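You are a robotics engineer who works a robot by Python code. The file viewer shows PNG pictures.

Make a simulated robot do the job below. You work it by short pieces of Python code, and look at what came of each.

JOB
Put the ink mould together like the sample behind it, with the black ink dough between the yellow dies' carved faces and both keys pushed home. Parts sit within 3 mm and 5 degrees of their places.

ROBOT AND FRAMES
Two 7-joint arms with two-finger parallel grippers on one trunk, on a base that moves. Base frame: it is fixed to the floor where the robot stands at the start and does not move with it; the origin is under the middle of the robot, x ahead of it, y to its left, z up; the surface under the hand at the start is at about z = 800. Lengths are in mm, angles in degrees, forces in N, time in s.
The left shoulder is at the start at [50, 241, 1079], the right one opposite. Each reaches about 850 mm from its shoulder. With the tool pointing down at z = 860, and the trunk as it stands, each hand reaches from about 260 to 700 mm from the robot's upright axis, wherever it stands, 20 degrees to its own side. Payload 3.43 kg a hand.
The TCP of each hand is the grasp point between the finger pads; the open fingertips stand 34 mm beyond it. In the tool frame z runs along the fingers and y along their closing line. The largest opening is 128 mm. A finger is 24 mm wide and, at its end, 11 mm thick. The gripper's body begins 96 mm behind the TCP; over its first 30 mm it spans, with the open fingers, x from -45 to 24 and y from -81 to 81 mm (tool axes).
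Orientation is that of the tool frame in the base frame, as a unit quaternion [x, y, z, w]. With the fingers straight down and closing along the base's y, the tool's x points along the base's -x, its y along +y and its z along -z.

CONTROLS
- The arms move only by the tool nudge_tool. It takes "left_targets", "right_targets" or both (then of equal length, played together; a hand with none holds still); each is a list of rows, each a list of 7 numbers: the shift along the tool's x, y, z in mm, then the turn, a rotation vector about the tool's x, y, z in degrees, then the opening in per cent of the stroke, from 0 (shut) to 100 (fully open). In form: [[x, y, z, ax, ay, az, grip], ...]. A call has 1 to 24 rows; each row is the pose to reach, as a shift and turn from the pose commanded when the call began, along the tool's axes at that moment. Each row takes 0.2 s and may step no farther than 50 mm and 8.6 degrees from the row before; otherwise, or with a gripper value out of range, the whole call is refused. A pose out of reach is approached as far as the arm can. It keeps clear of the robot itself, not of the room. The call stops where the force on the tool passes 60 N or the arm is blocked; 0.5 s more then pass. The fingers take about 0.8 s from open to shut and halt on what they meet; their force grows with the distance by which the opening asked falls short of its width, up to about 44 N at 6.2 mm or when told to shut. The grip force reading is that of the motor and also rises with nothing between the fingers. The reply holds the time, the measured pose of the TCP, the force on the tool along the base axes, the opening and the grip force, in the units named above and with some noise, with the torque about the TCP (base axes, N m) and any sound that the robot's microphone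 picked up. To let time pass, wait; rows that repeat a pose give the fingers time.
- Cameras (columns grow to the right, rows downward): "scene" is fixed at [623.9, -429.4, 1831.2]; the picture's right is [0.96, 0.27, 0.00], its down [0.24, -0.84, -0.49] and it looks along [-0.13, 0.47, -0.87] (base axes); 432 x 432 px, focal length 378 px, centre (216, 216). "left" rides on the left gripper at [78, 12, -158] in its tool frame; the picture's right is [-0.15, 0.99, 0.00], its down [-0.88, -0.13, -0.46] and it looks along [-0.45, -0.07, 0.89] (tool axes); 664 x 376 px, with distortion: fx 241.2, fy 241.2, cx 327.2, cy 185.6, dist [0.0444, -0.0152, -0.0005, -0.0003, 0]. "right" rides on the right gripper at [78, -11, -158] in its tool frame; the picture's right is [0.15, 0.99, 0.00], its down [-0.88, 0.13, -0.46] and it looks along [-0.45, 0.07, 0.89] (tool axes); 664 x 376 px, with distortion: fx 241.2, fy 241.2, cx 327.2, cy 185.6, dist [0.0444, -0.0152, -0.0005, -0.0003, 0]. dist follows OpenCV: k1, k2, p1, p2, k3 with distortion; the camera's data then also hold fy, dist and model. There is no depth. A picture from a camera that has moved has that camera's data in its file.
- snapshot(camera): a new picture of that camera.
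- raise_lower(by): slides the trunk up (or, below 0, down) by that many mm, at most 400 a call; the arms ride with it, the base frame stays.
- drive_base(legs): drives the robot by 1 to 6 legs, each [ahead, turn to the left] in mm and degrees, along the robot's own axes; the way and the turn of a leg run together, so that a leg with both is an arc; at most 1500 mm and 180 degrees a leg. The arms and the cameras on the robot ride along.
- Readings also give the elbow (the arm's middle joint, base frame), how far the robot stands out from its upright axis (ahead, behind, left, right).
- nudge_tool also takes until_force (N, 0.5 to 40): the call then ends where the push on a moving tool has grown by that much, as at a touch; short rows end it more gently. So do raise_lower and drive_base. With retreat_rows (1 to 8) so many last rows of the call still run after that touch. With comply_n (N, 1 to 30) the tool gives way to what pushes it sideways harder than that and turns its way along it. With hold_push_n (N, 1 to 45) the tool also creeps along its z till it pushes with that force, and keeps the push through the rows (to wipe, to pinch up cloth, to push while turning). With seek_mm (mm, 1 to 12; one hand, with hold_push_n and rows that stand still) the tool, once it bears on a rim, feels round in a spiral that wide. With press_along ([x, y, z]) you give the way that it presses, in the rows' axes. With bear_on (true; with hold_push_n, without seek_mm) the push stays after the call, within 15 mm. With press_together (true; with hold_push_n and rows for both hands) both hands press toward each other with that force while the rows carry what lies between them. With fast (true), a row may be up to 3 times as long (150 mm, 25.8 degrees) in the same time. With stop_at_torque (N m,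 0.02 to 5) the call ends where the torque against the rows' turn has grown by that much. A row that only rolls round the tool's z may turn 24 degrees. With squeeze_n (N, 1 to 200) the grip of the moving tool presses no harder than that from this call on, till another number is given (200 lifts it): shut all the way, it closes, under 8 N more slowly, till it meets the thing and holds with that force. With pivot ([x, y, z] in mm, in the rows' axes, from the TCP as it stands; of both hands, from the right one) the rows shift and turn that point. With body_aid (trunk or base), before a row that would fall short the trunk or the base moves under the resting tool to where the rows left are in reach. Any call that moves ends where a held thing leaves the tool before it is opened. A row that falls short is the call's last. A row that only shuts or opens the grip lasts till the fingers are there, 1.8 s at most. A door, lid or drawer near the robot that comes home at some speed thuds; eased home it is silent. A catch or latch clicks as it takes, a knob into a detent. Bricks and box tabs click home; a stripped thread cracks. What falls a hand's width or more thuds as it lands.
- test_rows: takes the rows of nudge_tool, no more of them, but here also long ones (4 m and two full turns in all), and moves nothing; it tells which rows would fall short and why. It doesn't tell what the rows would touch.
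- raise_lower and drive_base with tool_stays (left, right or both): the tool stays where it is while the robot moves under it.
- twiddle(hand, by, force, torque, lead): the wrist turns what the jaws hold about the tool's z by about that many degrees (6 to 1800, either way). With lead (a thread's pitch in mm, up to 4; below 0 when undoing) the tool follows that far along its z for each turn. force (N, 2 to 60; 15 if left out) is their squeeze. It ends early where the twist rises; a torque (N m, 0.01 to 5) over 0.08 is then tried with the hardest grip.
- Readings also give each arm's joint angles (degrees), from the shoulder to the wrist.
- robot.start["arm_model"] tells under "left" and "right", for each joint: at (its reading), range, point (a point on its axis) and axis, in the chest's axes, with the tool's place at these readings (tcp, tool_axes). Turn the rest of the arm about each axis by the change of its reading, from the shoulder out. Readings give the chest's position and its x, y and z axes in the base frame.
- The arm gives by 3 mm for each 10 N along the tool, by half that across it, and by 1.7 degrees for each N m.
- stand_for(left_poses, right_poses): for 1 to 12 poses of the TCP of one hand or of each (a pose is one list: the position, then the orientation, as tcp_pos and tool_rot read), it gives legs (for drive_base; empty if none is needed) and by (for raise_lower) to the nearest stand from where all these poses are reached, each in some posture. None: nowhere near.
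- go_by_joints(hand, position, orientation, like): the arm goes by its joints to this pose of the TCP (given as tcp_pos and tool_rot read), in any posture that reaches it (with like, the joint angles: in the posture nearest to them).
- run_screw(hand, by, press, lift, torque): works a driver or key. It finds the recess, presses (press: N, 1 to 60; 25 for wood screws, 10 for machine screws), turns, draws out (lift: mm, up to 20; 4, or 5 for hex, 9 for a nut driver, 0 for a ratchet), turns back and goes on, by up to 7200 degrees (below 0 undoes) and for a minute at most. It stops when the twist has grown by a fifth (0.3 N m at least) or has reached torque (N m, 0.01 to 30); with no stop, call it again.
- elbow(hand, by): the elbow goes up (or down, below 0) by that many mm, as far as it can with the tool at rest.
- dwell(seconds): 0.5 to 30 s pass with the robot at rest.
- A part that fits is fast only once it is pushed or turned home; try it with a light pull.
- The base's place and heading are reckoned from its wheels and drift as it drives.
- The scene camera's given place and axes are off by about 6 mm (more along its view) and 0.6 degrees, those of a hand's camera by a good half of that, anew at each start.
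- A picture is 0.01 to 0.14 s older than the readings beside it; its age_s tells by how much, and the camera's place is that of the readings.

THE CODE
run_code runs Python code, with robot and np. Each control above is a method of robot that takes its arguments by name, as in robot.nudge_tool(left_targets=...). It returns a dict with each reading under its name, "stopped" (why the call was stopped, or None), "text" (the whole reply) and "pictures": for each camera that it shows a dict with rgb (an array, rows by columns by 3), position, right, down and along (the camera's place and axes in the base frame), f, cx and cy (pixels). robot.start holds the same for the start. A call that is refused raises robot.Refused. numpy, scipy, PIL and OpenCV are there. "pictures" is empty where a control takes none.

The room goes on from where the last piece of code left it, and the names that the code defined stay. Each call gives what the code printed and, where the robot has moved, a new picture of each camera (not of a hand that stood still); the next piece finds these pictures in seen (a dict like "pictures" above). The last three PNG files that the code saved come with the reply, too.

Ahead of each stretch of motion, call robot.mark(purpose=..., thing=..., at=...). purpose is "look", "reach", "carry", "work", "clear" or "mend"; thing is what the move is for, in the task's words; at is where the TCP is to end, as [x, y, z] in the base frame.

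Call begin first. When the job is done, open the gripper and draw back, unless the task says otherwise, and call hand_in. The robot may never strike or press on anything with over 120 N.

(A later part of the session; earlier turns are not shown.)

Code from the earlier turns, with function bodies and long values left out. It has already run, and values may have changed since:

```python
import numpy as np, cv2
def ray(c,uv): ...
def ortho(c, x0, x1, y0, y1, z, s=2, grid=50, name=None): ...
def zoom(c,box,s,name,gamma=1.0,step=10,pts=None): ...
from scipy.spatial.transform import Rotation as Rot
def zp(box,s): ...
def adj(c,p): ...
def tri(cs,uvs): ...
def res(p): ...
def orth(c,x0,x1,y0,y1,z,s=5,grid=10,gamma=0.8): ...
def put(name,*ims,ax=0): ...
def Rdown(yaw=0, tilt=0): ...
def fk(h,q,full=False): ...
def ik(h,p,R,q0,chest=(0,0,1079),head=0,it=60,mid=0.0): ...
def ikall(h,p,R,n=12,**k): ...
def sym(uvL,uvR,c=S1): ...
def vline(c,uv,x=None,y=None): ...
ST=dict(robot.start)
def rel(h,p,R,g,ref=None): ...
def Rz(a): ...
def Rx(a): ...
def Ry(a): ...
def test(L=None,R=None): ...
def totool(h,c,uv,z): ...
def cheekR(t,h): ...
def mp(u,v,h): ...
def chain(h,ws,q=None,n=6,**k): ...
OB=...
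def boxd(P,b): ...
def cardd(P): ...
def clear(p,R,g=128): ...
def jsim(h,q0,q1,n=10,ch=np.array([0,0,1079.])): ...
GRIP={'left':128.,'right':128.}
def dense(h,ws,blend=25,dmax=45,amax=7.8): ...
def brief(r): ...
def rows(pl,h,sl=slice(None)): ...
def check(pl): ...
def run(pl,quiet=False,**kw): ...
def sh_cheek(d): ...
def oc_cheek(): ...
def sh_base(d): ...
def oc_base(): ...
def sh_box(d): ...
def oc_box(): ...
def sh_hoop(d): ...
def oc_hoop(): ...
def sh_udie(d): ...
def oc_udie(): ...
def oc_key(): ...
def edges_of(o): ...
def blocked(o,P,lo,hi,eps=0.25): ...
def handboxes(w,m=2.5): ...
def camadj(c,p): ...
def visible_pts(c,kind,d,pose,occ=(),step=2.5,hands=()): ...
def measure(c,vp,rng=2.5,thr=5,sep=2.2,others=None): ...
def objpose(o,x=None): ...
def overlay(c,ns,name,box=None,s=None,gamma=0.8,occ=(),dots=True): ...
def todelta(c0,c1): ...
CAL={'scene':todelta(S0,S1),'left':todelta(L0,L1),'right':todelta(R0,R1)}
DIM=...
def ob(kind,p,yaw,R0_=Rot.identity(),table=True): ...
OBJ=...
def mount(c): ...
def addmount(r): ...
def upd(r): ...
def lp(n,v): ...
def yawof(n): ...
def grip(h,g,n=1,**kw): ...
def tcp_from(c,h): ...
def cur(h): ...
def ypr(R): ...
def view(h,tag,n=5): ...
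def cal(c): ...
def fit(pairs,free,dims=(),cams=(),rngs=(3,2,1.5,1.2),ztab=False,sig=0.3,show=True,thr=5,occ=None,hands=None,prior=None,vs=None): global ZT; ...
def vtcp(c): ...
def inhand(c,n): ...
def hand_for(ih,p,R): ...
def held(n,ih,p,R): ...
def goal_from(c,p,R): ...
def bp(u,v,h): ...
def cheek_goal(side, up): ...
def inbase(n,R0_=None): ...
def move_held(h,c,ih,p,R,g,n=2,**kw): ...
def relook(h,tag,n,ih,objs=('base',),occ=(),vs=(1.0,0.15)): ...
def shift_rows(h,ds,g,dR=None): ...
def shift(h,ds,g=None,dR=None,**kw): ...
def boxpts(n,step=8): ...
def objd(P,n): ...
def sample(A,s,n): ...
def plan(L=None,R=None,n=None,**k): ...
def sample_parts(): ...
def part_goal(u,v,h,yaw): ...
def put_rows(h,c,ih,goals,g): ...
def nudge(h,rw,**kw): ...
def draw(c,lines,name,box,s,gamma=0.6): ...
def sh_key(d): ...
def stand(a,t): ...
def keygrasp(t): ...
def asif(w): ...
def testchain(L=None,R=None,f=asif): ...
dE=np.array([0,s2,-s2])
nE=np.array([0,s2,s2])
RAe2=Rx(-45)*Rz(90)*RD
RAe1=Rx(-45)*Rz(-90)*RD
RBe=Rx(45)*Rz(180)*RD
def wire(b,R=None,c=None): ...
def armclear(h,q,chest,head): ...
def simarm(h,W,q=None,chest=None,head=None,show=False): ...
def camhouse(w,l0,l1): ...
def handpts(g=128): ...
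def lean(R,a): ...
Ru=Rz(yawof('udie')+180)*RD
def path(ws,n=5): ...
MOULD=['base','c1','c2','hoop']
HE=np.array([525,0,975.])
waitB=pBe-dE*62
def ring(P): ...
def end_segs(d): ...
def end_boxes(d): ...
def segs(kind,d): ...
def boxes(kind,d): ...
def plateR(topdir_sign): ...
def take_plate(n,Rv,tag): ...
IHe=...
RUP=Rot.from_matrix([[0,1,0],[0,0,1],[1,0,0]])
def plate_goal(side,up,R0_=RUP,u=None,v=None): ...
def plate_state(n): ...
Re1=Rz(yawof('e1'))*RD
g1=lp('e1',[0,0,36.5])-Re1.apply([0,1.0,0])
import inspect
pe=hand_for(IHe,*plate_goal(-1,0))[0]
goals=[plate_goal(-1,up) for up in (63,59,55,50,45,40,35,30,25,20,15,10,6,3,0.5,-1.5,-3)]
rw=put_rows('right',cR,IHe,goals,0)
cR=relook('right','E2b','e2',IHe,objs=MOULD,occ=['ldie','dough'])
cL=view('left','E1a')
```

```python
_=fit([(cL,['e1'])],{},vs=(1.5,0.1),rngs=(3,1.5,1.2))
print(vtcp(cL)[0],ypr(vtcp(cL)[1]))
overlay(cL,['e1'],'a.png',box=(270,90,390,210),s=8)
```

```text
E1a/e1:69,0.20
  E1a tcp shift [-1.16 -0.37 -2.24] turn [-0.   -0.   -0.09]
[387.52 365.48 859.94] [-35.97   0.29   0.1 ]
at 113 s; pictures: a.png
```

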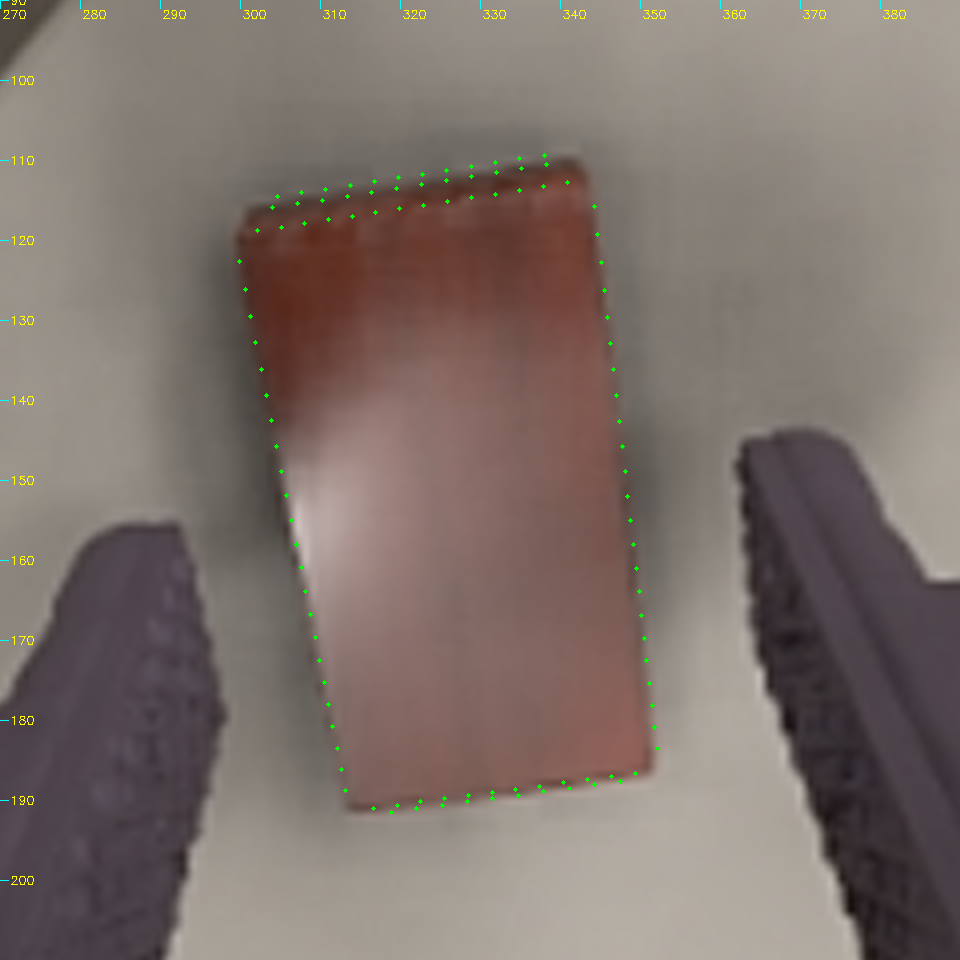

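```python
pg1,Rg1=goal_from(cL,g1-[0,0,0.8],Re1)
pR,RR=cur('right')
robot.mark(purpose='reach',thing='second end plate (right hand lets go of the first)',at=[float(v) for v in pg1])
pl=plan(L=[(pg1,Rg1,50)],n=5)
rl=rows(pl,'left',slice(0,5)) if False else [rel('left',*w) for w in pl['left']]
rr=[[0,0,0,0,0,0,19/1.28]]*len(rl)
r=upd(robot.nudge_tool(left_targets=rl,right_targets=rr)); GRIP['left']=50; GRIP['right']=19; brief(r)
cR=view('right','E2c'); cL=view('left','E1b')
```

```text
t 115.2 stopped: None
  left [383.4, 367.1, 837.3] ypr [-35.38  -0.33   0.1 ] F [0.4, -1.0, 0.3] M [-0.02, -0.03, 0.02] w 50.4 gf 0.0 q [  70.   80. -103.  135.   64.  -70.   15.]
  right [467.6, -115.2, 896.9] ypr [-177.48   -0.8     0.1 ] F [0.2, 0.4, 0.0] M [-0.02, -0.01, 0.03] w 18.5 gf 0.1 q [  85.   52. -105.  140. -105.   81.   97.]
  ["left joints allow a turn about the tool's z of: [180.0, -160.0]", "right joints allow a turn about the tool's z of: [80.0, -270.0]", 'chest position: [169.5, 15.7, 1208.5]']
at 115 s; pictures: scene, right, left
```

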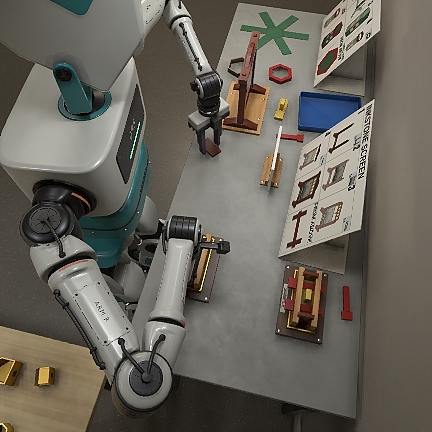

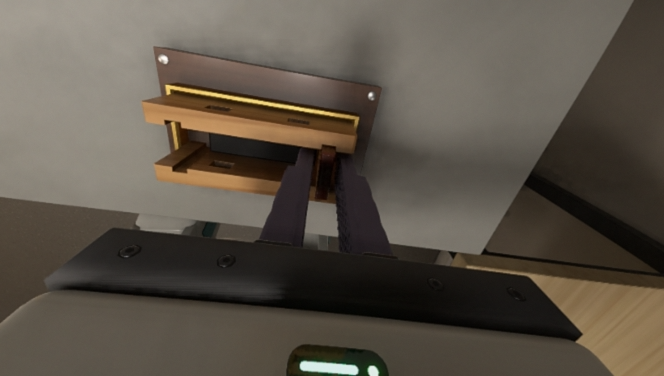

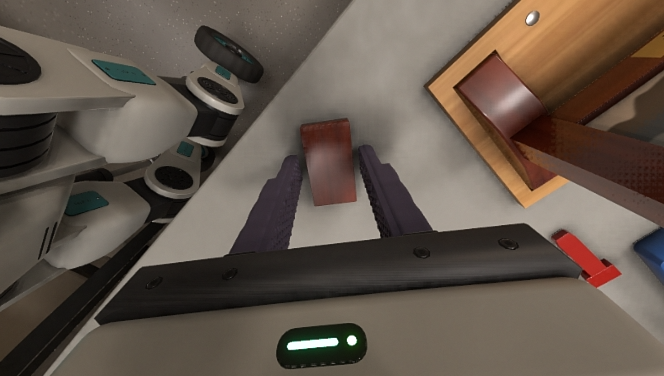

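```python
pR,RR=cur('right')
pl=plan(R=[(pR+[0,0,55],RR,19)],n=5)
rr=[rel('right',*w) for w in pl['right']]
rl=[[0,0,0,0,0,0,25/1.28]]*len(rr)
robot.mark(purpose='clear',thing='first end plate (left hand grips the second)',at=[float(v) for v in pR+[0,0,55]])
r=upd(robot.nudge_tool(left_targets=rl,right_targets=rr)); GRIP['left']=25; brief(r)
cL=view('left','E1c'); cR=view('right','E2d')
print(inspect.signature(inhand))
```

```text
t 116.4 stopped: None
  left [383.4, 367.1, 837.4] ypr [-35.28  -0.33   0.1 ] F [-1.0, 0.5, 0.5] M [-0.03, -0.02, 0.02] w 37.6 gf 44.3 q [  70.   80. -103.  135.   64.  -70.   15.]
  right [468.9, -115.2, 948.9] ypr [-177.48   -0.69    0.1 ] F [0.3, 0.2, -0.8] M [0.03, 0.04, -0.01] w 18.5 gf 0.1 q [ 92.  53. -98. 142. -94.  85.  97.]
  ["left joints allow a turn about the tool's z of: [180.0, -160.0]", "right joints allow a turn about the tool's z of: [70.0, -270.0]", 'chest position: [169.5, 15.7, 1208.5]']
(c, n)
at 116 s; pictures: scene, right, left
```

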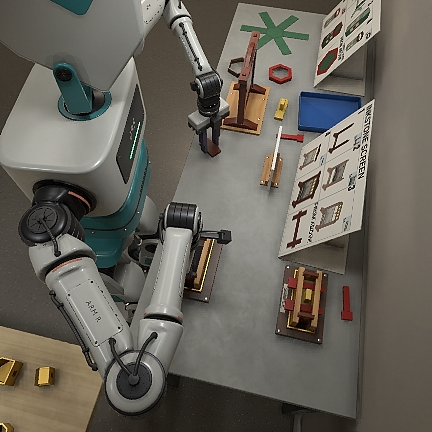

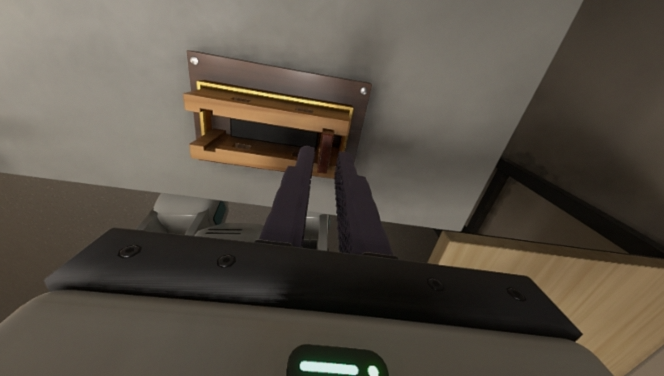

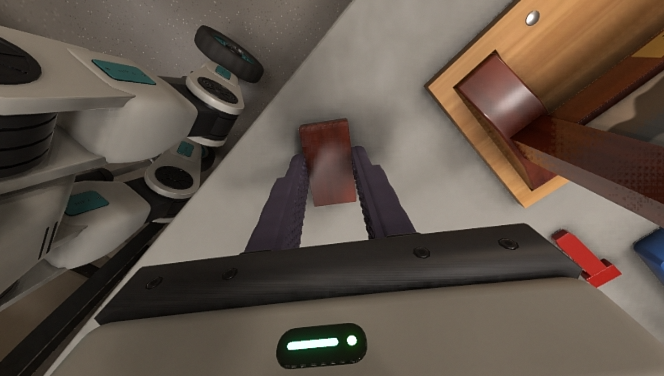

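```python
print(OBJ['e2']); 
_=fit([(cL,['e1'])],{'e1':'xyzw'} if False else {},vs=(2,1.0),rngs=(3,1.5,1.2))
IH1=inhand(cL,'e1'); print(IH1[0],np.round(IH1[1].as_matrix(),3))
overlay(cL,['e1'],'a.png',box=(270,100,390,220),s=8)
print('HE',HE,'dE',dE,'nE',nE,'RBe',ypr(RBe),'RAe1',ypr(RAe1),'RAe2',ypr(RAe2),'waitB',waitB)
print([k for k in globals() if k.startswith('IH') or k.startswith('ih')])
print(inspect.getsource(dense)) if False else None
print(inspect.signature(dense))
```

```text
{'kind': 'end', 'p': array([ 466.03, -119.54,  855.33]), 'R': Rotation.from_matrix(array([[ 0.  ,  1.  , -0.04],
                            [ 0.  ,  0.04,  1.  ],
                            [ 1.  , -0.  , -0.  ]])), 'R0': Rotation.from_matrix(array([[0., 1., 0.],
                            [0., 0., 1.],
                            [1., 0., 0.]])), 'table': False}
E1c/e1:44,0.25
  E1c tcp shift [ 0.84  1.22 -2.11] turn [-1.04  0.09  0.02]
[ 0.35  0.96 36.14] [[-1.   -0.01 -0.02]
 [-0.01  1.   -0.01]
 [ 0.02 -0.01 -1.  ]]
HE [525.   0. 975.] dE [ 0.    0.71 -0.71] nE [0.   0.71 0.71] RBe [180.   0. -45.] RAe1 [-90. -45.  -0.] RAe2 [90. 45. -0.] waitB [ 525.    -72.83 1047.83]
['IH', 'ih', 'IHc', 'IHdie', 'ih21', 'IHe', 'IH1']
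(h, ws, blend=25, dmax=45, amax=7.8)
at 116 s; pictures: a.png
```

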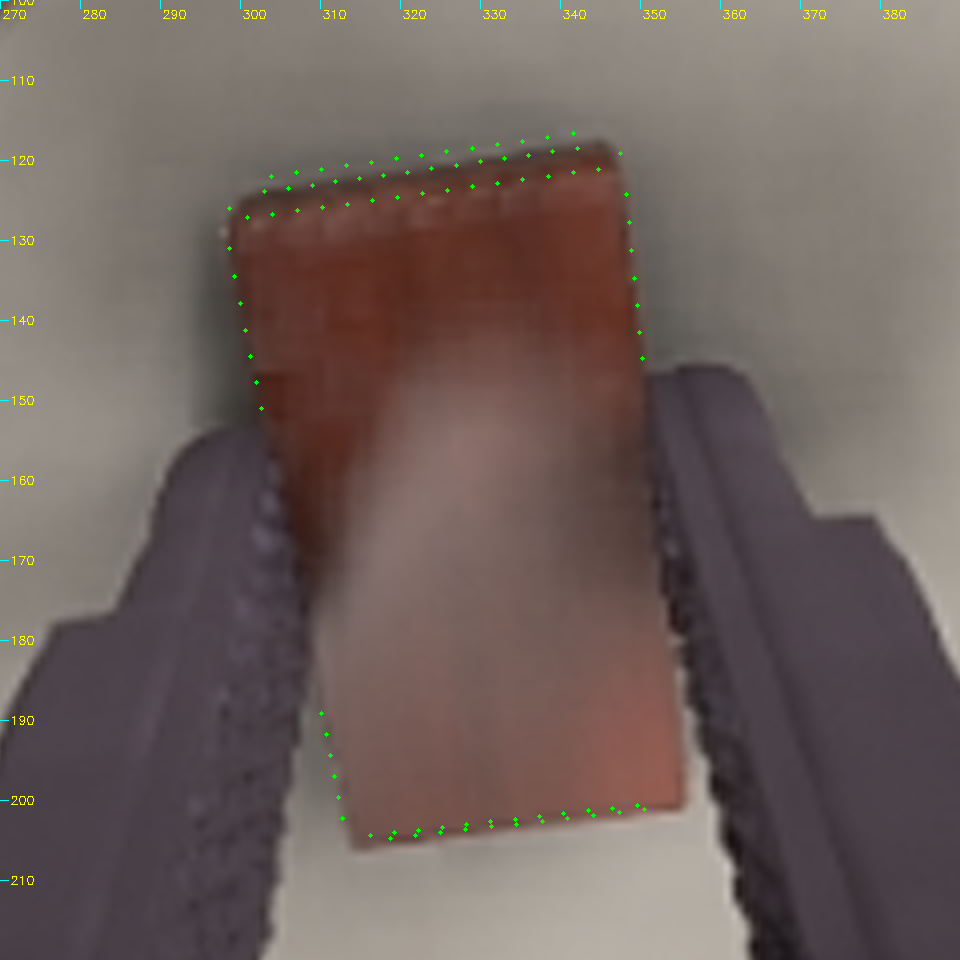

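```python
RP=plateR(-1); OBJ['e1']['R0']=RP; OBJ['e1']['table']=False
pP=HE-RP.apply([0,0,DIM['end']['H']/2])
pA,RA=hand_for(IH1,pP,RP); print(pA,ypr(RA))
pL,RL=cur('left'); pR,RR=cur('right')
pl=plan(L=[(pL+[0,0,45],RL,25),(np.array([450,200,960.]),Rot.from_rotvec((RA*RL.inv()).as_rotvec()*0.55)*RL,25),(pA,RA,25)],R=[(pR+[5,0,30],RR,24),(waitB,RBe,32)])
ok=check(pl)
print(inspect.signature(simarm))
```

```text
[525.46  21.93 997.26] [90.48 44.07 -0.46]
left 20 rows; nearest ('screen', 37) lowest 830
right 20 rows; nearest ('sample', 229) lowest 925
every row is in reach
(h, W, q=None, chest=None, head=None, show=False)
at 116 s; pictures: scene
```

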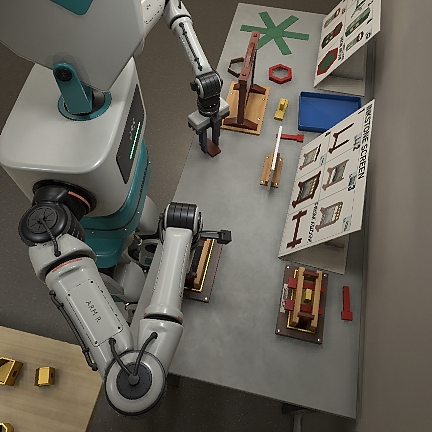

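```python
RP=plateR(1); OBJ['e1']['R0']=RP
pP=HE-RP.apply([0,0,DIM['end']['H']/2])
pA,RA=hand_for(IH1,pP,RP); print(pA,ypr(RA))
pl=plan(L=[(pL+[0,0,45],RL,25),(np.array([440,200,965.]),Rot.from_rotvec((RA*RL.inv()).as_rotvec()*0.55)*RL,25),(pA,RA,25)],R=[(pR+[5,0,30],RR,24),(waitB,RBe,32)])
ok=check(pl)
try:
    print(simarm('left',pl['left'],show=True))
except Exception as e: print('err',e)
```

```text
[524.54  22.26 996.93] [-89.5  -45.93  -1.15]
left 13 rows; nearest ('screen', 37) lowest 829
right 13 rows; nearest ('sample', 229) lowest 931
every row is in reach
[385. 365. 863.] [  73.   82. -100.  138.   68.  -74.   14.] [ 183.  572. 1187.] (('screen', 67), 0)
[392. 344. 893.] [ 77.  82. -97. 141.  74. -75.  12.] [ 184.  572. 1192.] (('screen', 80), 0)
[402. 313. 909.] [ 78.  80. -95. 142.  77. -73.   9.] [ 196.  571. 1192.] (('screen', 96), 0)
[412. 282. 924.] [ 80.  77. -94. 142.  81. -71.   6.] [ 212.  570. 1191.] (('screen', 114), 0)
[423. 251. 940.] [ 81.  74. -92. 142.  85. -68.   3.] [ 230.  567. 1191.] (('screen', 130), 0)
[433. 220. 955.] [ 81.  70. -90. 141.  88. -65.  -1.] [ 250.  563. 1190.] (('crest', 127), 0)
[447. 186. 967.] [ 82.  65. -89. 139.  90. -62.  -4.] [ 278.  555. 1187.] (('crest', 112), 0)
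[464. 149. 974.] [ 81.  58. -88. 135.  91. -59.  -7.] [ 311.  541. 1180.] (('crest', 94), 0)
[482. 112. 981.] [ 80.  51. -87. 130.  93. -56. -11.] [ 342.  523. 1173.] (('crest', 82), 0)
[500.  74. 988.] [ 79.  44. -86. 125.  95. -53. -17.] [ 370.  501. 1164.] (('crest', 70), 0)
[514.  45. 993.] [ 78.  39. -85. 119.  97. -52. -22.] [ 390.  482. 1156.] (('crest', 59), 0)
[522.  28. 996.] [ 77.  36. -84. 116.  99. -51. -26.] [ 401.  470. 1151.] (('crest', 54), 0)
[525.  22. 997.] [ 77.  35. -84. 115.  99. -51. -27.] [ 404.  466. 1149.] (('crest', 53), 0)
left arm nearest ('crest', 53) ik error 0 end q [ 77.  35. -84. 115.  99. -51. -27.] elbow [ 404.  466. 1149.]
[ 76.63  35.04 -84.1  115.24  99.3  -50.86 -27.24]
at 116 s; pictures: scene
```

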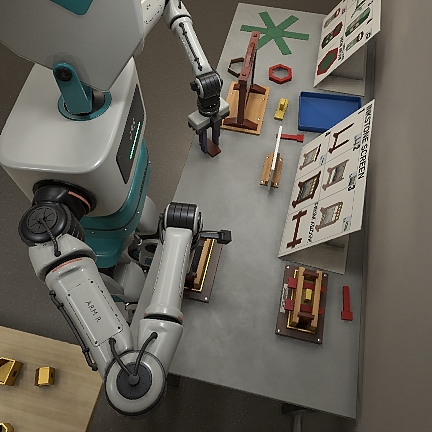

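```python
robot.mark(purpose='carry',thing='second end plate to the right hand',at=[float(v) for v in pA])
r=run(pl)
cL=view('left','E1d'); cR=view('right','E1dR')
held('e1',IH1,cL['tcp'],cL['R'])
overlay(cR,['e1'],'a.png',box=(260,90,400,230),s=7)
overlay(cL,['e1'],'b.png',box=(270,100,390,220),s=8)
```

```text
t 119.4 stopped: None
  left [524.1, 23.4, 994.7] ypr [-89.62 -46.02  -1.3 ] F [-0.1, 0.4, 0.3] M [0.0, 0.0, -0.01] w 37.6 gf 44.3 q [ 76.  35. -83. 115. 100. -51. -28.]
  right [525.3, -72.6, 1046.9] ypr [-179.85   -0.06  -44.77] F [-0.3, -0.7, -0.7] M [0.0, 0.0, 0.02] w 31.8 gf 0.0 q [ 88.  81. -86. 136. -66.  52.  57.]
  ["left joints allow a turn about the tool's z of: [140.0, -240.0]", "right joints allow a turn about the tool's z of: [110.0, -230.0]", 'chest position: [168.7, 15.4, 1207.6]']
at 119 s; pictures: scene, right, left, a.png, b.png
```

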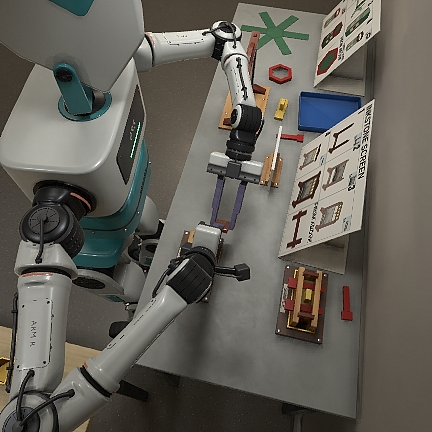

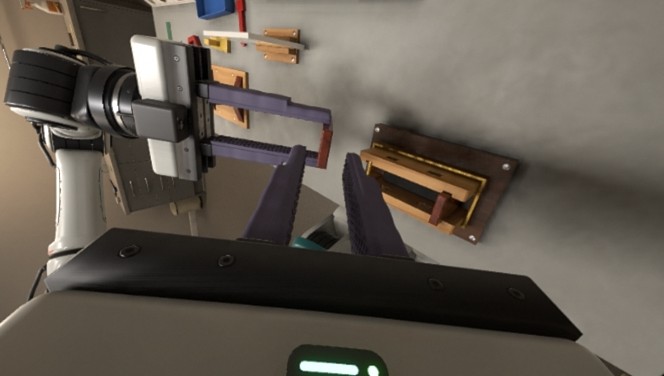

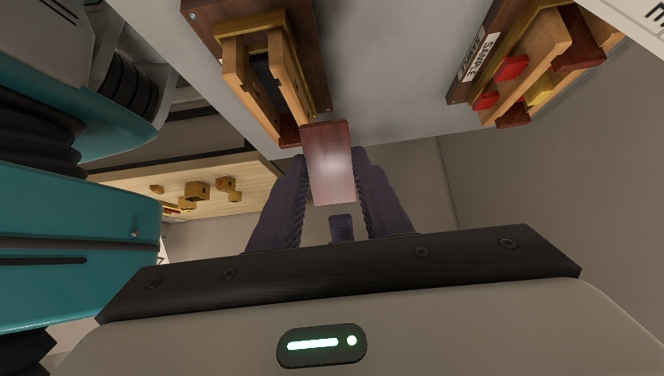

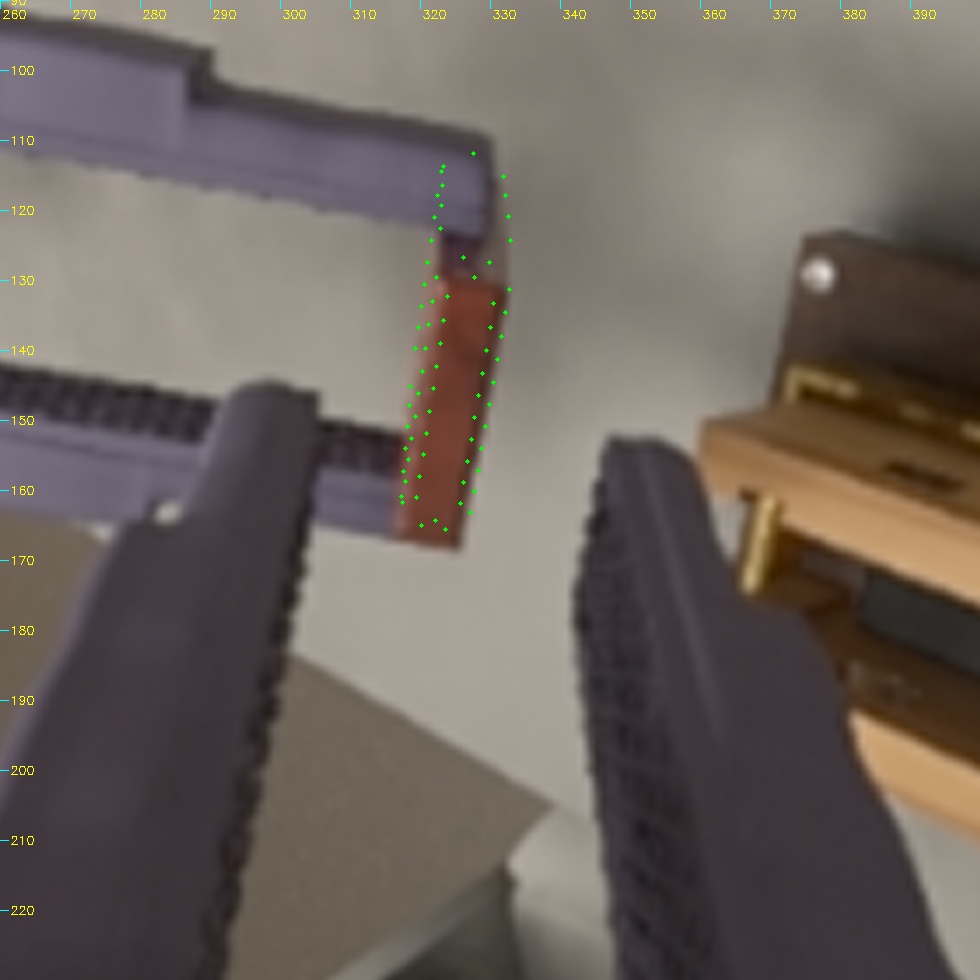

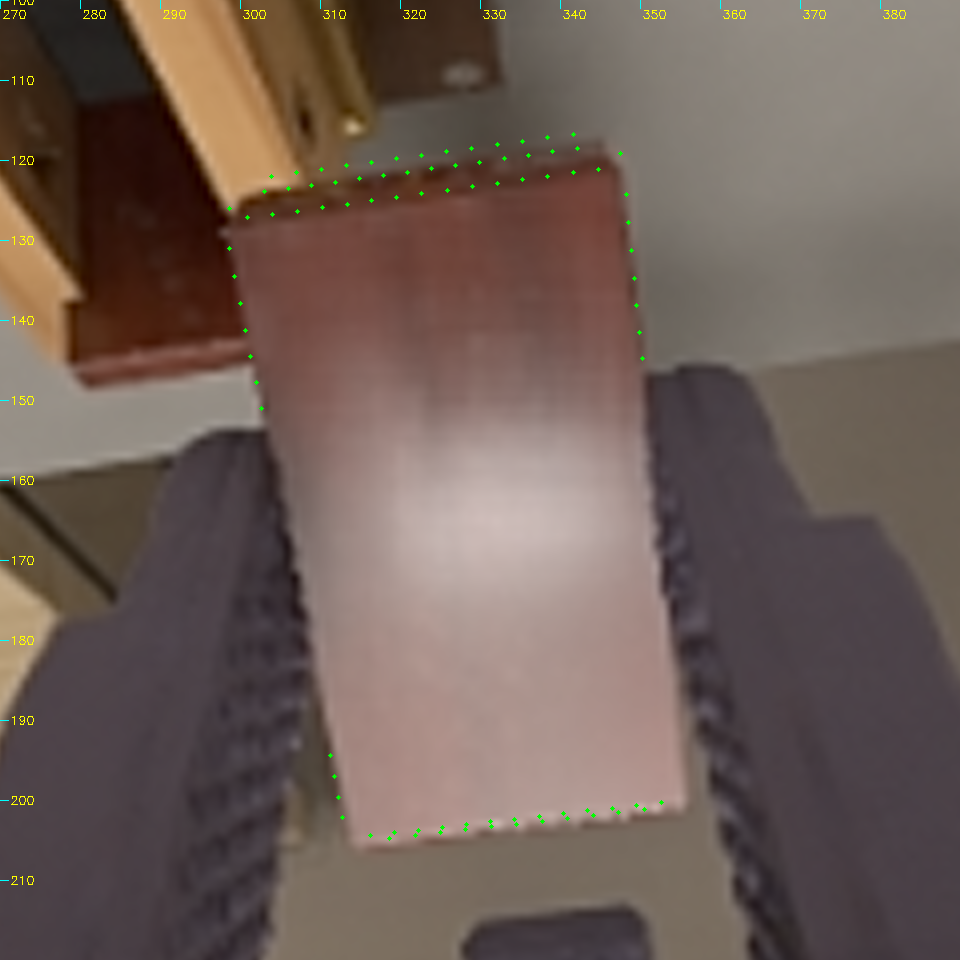

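```python
_=fit([(cR,['e1'])],{},vs=(2,0.05),rngs=(4,3,2,1.5))
overlay(cR,['e1'],'a.png',box=(290,100,360,180),s=12)
```

```text
E1dR/e1:7,0.21
  E1dR tcp shift [ 1.74  0.04 -0.1 ] turn [ 0. -0. -0.]
at 119 s; pictures: a.png
```

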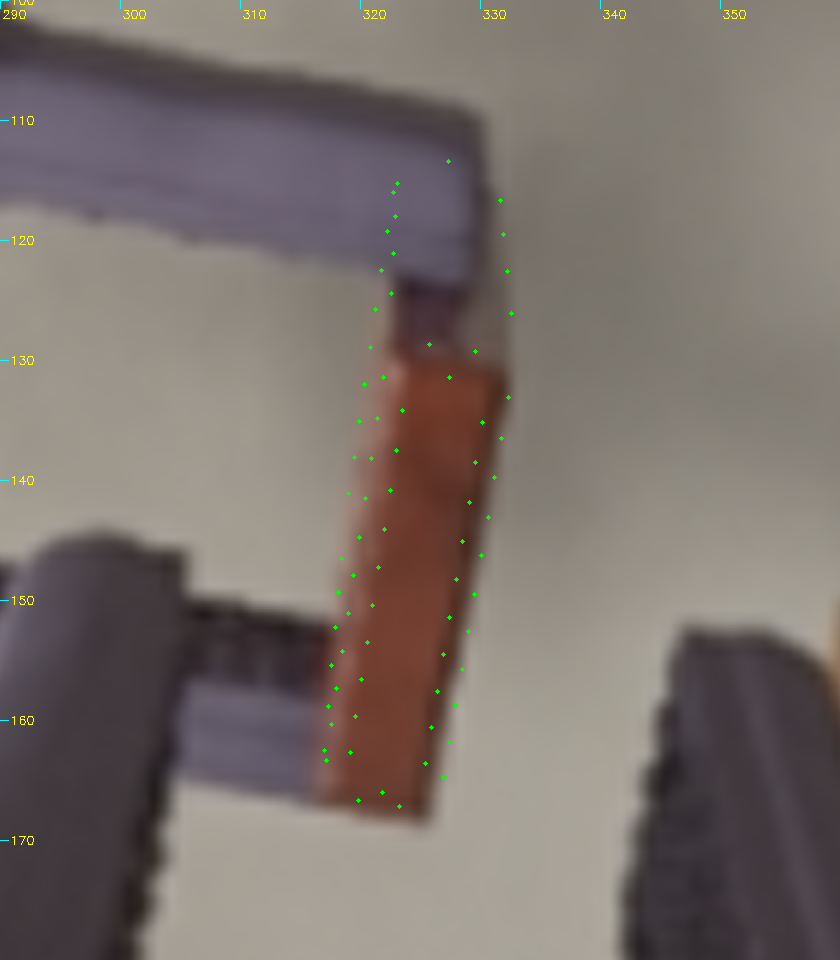

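```python
cL,cR=take_plate('e1',cR,'E1e')
held('e1',IH1,cL['tcp'],cL['R'])
overlay(cR,['e1'],'a.png',box=(280,90,380,200),s=9)
overlay(cL,['e1'],'b.png',box=(270,100,390,230),s=7)
```

```text
right 4 rows; nearest ('sample', 213) lowest 962
every row is in reach
t 120.7 stopped: None
  left [523.8, 23.8, 994.6] ypr [-89.62 -46.02  -1.3 ] F [0.7, -0.1, -0.1] M [-0.01, 0.0, 0.0] w 37.6 gf 43.9 q [ 76.  36. -83. 115. 100. -51. -28.]
  right [524.8, -26.7, 1002.5] ypr [179.7    0.12 -44.92] F [0.0, 0.0, 0.1] M [0.01, 0.0, 0.0] w 26.6 gf 0.1 q [ 83.  71. -91. 136. -82.  43.  68.]
  ["right joints allow a turn about the tool's z of: [100.0, -240.0]", 'chest position: [168.6, 15.4, 1207.6]']
at 121 s; pictures: scene, right, a.png, b.png
```

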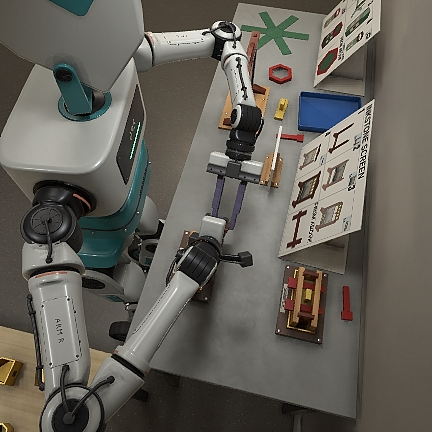

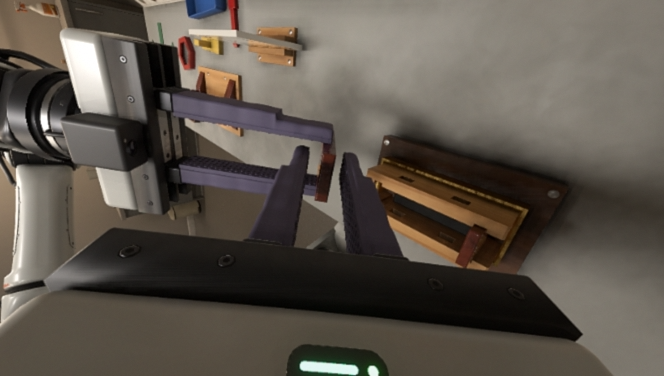

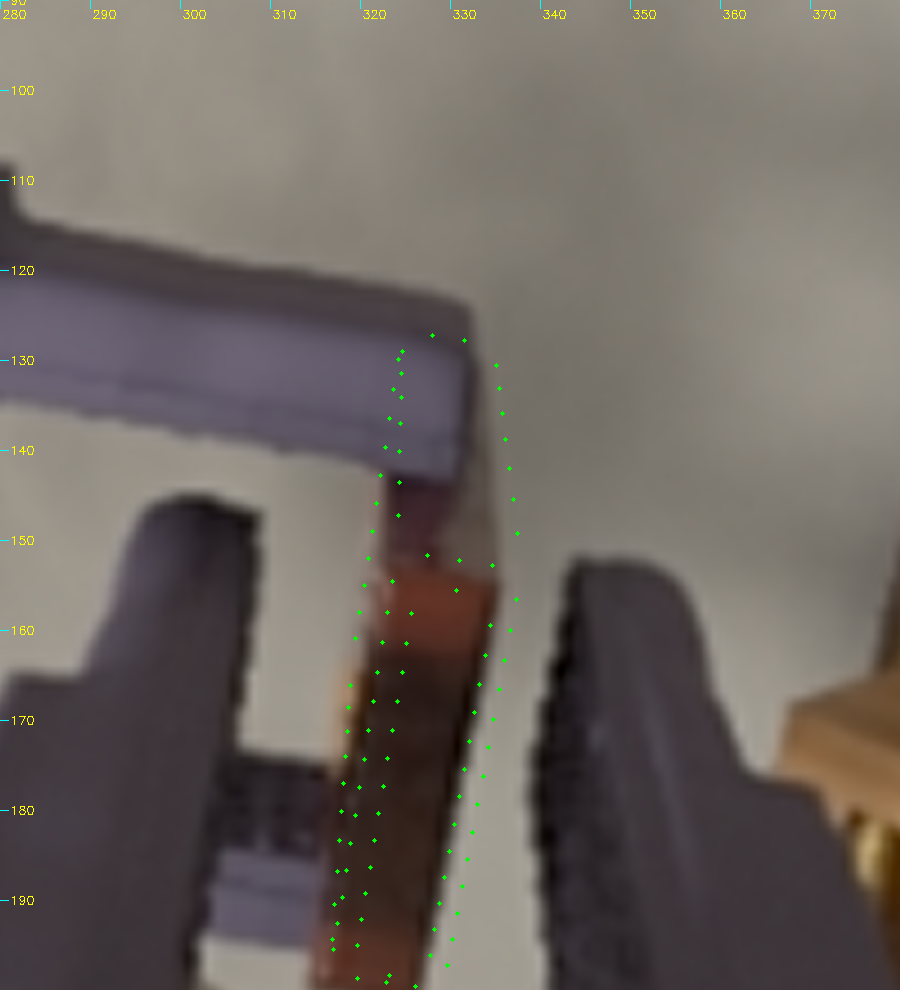

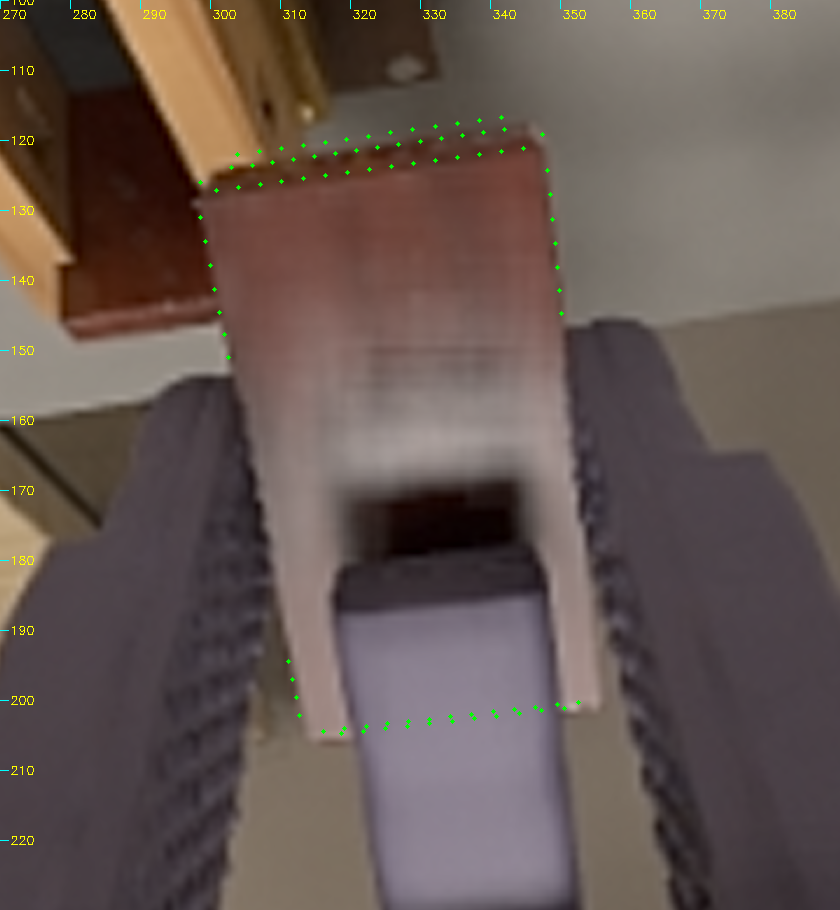

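```python
ih=inhand(cR,'e1'); print('model',ih[0]+ih[1].apply([0,0,4.9]))
_=fit([(cR,['e1'])],{},vs=(2,0.05),rngs=(4,3,2,1.5))
ih=inhand(cR,'e1'); print('fit',ih[0]+ih[1].apply([0,0,4.9]), np.round(ih[1].as_matrix(),3))
overlay(cR,['e1'],'a.png',box=(290,120,360,210),s=11)
print(CAL)
```

```text
model [-0.18  1.94 42.18]
RE1e/e1:25,0.23
  RE1e tcp shift [1.18 0.2  0.25] turn [ 0.05  0.01 -0.01]
fit [-1.37  2.29 42.21] [[ 0.  1.  0.]
 [-0.  0. -1.]
 [-1.  0.  0.]]
{'scene': array([-4.  ,  0.8 ,  5.5 , -0.55,  0.59,  0.27]), 'left': array([-1.31,  2.1 , -0.5 ,  0.09,  0.04, -0.05]), 'right': array([ 0.68,  1.12,  5.58, -0.2 ,  0.41, -0.22])}
at 121 s; pictures: a.png
```

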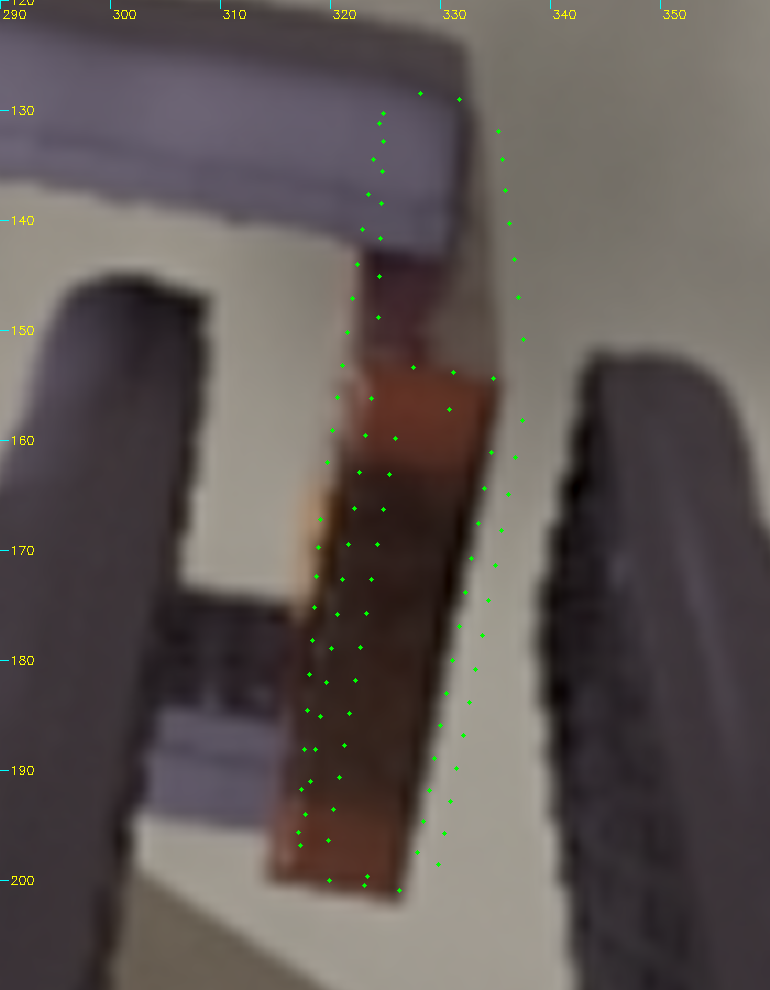

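```python
robot.mark(purpose='reach',thing='second end plate, hand-over',at=[float(v) for v in cur('right')[0]])
r=grip('right',0)
print(r['text'][:0])
if 7<ST['right']['w']<11 if isinstance(ST.get('right'),dict) and 'w' in ST['right'] else True:
    pass
print(ST.keys())
```

```text
t 121.4 stopped: None
  left [523.8, 24.8, 994.0] ypr [-89.55 -45.95  -1.07] F [-0.4, 0.3, 0.5] M [0.03, -0.09, 0.06] w 37.6 gf 44.1 q [ 76.  36. -84. 115.  99. -51. -28.]
  right [525.1, -26.9, 1002.2] ypr [179.45   0.14 -44.56] F [0.0, -0.6, -0.3] M [-0.13, 0.07, -0.1] w 8.9 gf 44.0 q [ 83.  71. -91. 136. -82.  44.  68.]
  ["right joints allow a turn about the tool's z of: [100.0, -240.0]", 'chest position: [168.6, 15.5, 1207.6]']

dict_keys(['stopped', 'text', 'time', 'left_tcp_pos', 'left_tool_rot', 'left_wrist_force', 'left_moment', 'left_grip_width', 'left_grip_force', 'left_joint angles', 'left_elbow', 'right_tcp_pos', 'right_tool_rot', 'right_wrist_force', 'right_moment', 'right_grip_width', 'right_grip_force', 'right_joint angles', 'right_elbow', 'trunk travel left (down, up)', 'robot x, y, heading', 'stands out', 'chest position', 'chest axes', 'pictures', 'arm_model', "left joints allow a turn about the tool's z of", "right joints allow a turn about the tool's z of", 'left_mean force', 'right_mean force', 'stopped in row 5 (right hand)', 'stopped in row 4 (left hand)', 'stopped in row 15 (left hand)', 'stopped in row 4 (right hand)'])
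at 121 s; pictures: scene, right
```

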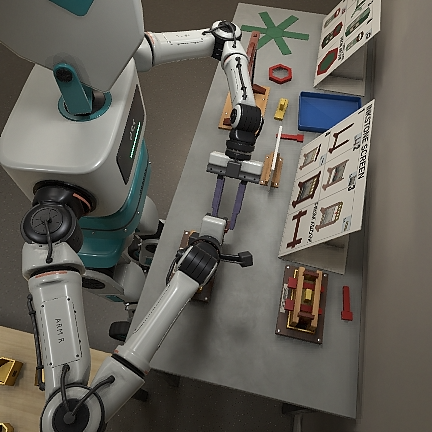

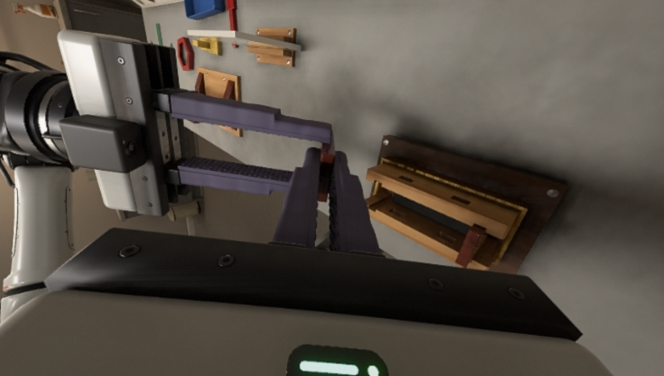

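```python
robot.mark(purpose='clear',thing='second end plate, hand-over',at=[float(v) for v in cur('left')[0]])
r=grip('left',56)
cR=view('right','E1f'); cL=view('left','E1fL')
# in-hand guess: same as for the first plate, with local x down
RUP2=RUP*Rz(180)
print(np.round(RUP.as_matrix(),2),np.round(RUP2.as_matrix(),2))
held('e2',IHe,cR['tcp'],cR['R'])
overlay(cR,['e2'],'a.png',box=(290,110,360,210),s=10)
overlay(cL,['e2'],'b.png',box=(270,100,390,230),s=7)
```

```text
t 122.2 stopped: None
  left [522.3, 24.3, 994.0] ypr [-89.55 -45.95  -1.07] F [-0.3, 0.2, 0.0] M [-0.02, -0.01, -0.01] w 56.6 gf 0.1 q [ 76.  36. -84. 116.  99. -51. -28.]
  right [524.8, -26.3, 1002.8] ypr [179.7    0.12 -44.92] F [0.7, -0.4, 0.7] M [-0.05, -0.01, 0.01] w 8.9 gf 44.4 q [ 83.  71. -91. 136. -82.  43.  68.]
  ["left joints allow a turn about the tool's z of: [140.0, -240.0]", 'chest position: [168.6, 15.5, 1207.6]']
[[0. 1. 0.]
 [0. 0. 1.]
 [1. 0. 0.]] [[ 0. -1.  0.]
 [ 0.  0.  1.]
 [-1. -0.  0.]]
at 122 s; pictures: scene, left, a.png, b.png
```

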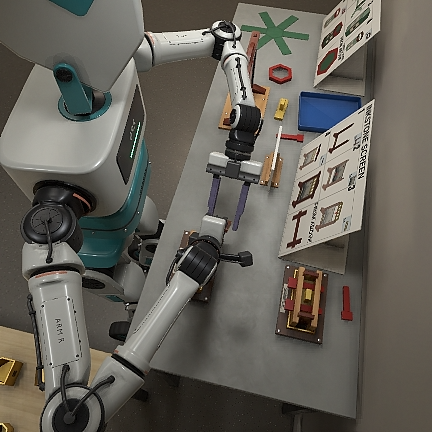

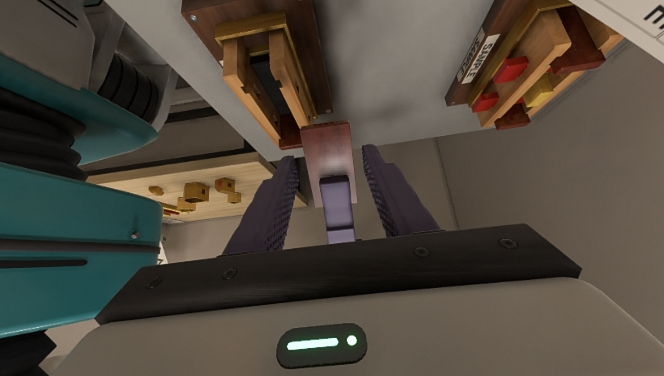

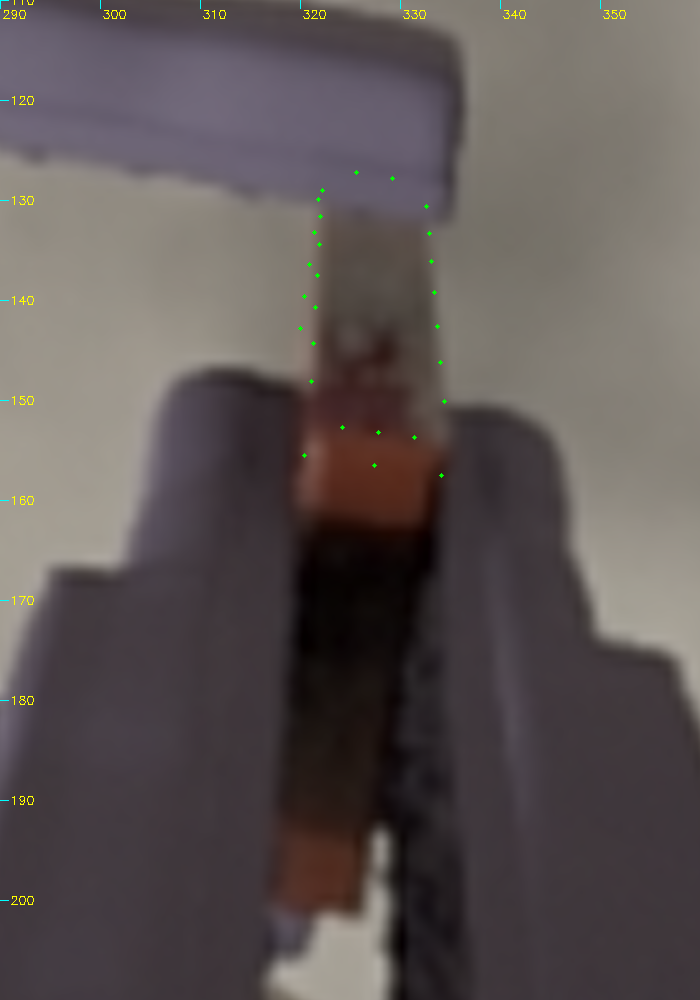

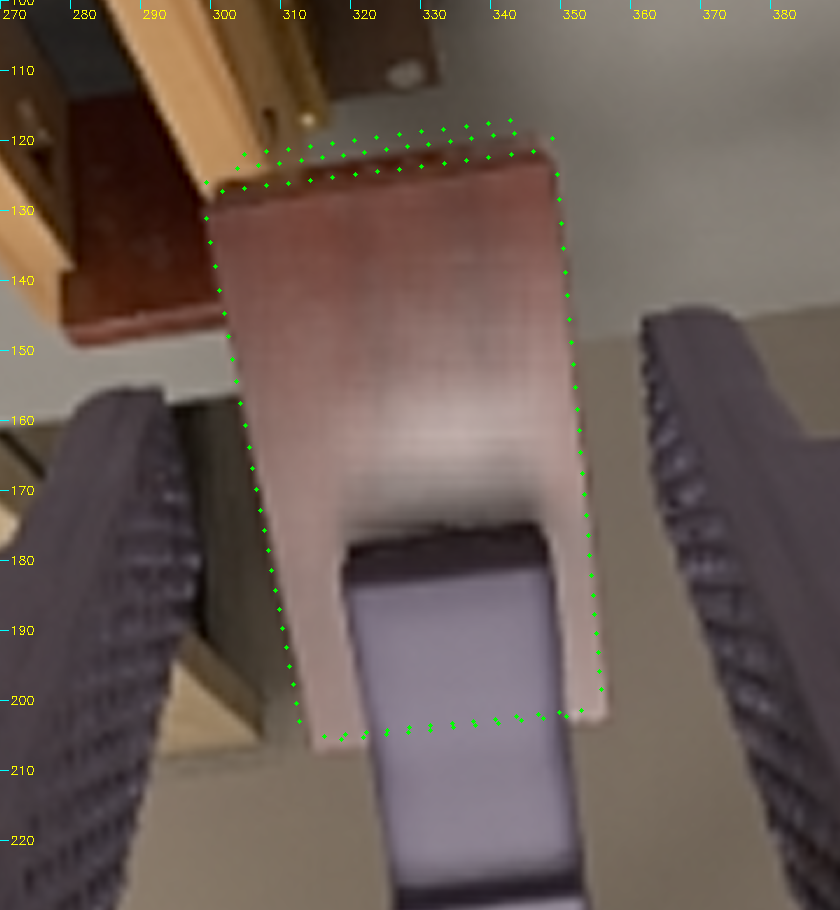

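```python
OBJ['e2']['p'],OBJ['e2']['R']=plate_goal(-1,0)
OBJ['e1']['R0']=RUP; held('e1',IHe,cR['tcp'],cR['R'])
print(OBJ['udie'],DIM[OBJ['udie']['kind']],ypr(Ru))
print(OB)
pL,RL=cur('left'); pR,RR=cur('right')
pg,Rg=hand_for(IHe,*plate_goal(1,68)); print(pg,ypr(Rg))
```

```text
{'kind': 'udie', 'p': array([589.01, 604.74, 799.77]), 'R': Rotation.from_matrix(array([[ 1.  ,  0.05,  0.  ],
                            [-0.05,  1.  , -0.  ],
                            [-0.  ,  0.  ,  1.  ]])), 'R0': Rotation.from_matrix(array([[1., 0., 0.],
                            [0., 1., 0.],
                            [0., 0., 1.]])), 'table': True} {'a': 15, 'ha': np.float64(6.249880051372772), 'b': 49.2, 'hb': np.float64(13.53600421279555), 'H': np.float64(12.350455584716677), 'HH': np.float64(44.66462127887473)} [177.35   0.     0.  ]
{'screen': ([445, 460, 800], [476, 697, 1033]), 'screenfeet': ([385, 455, 800], [540, 710, 850]), 'panel': ([602, 237, 800], [616, 414, 930]), 'panelstand': ([577, 258, 800], [642, 388, 835]), 'tray': ([648, 524, 800], [900, 690, 829]), 'sample': ([735, -175, 800], [820, -10, 890]), 'wall': ([948, -2000, 0], [2000, 2000, 2000]), 'crest': ([445, 505, 1030], [468, 650, 1058])}
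[463.52  -4.67 964.54] [-177.63   -0.45    0.  ]
at 122 s; pictures: none, as the robot has not moved
```

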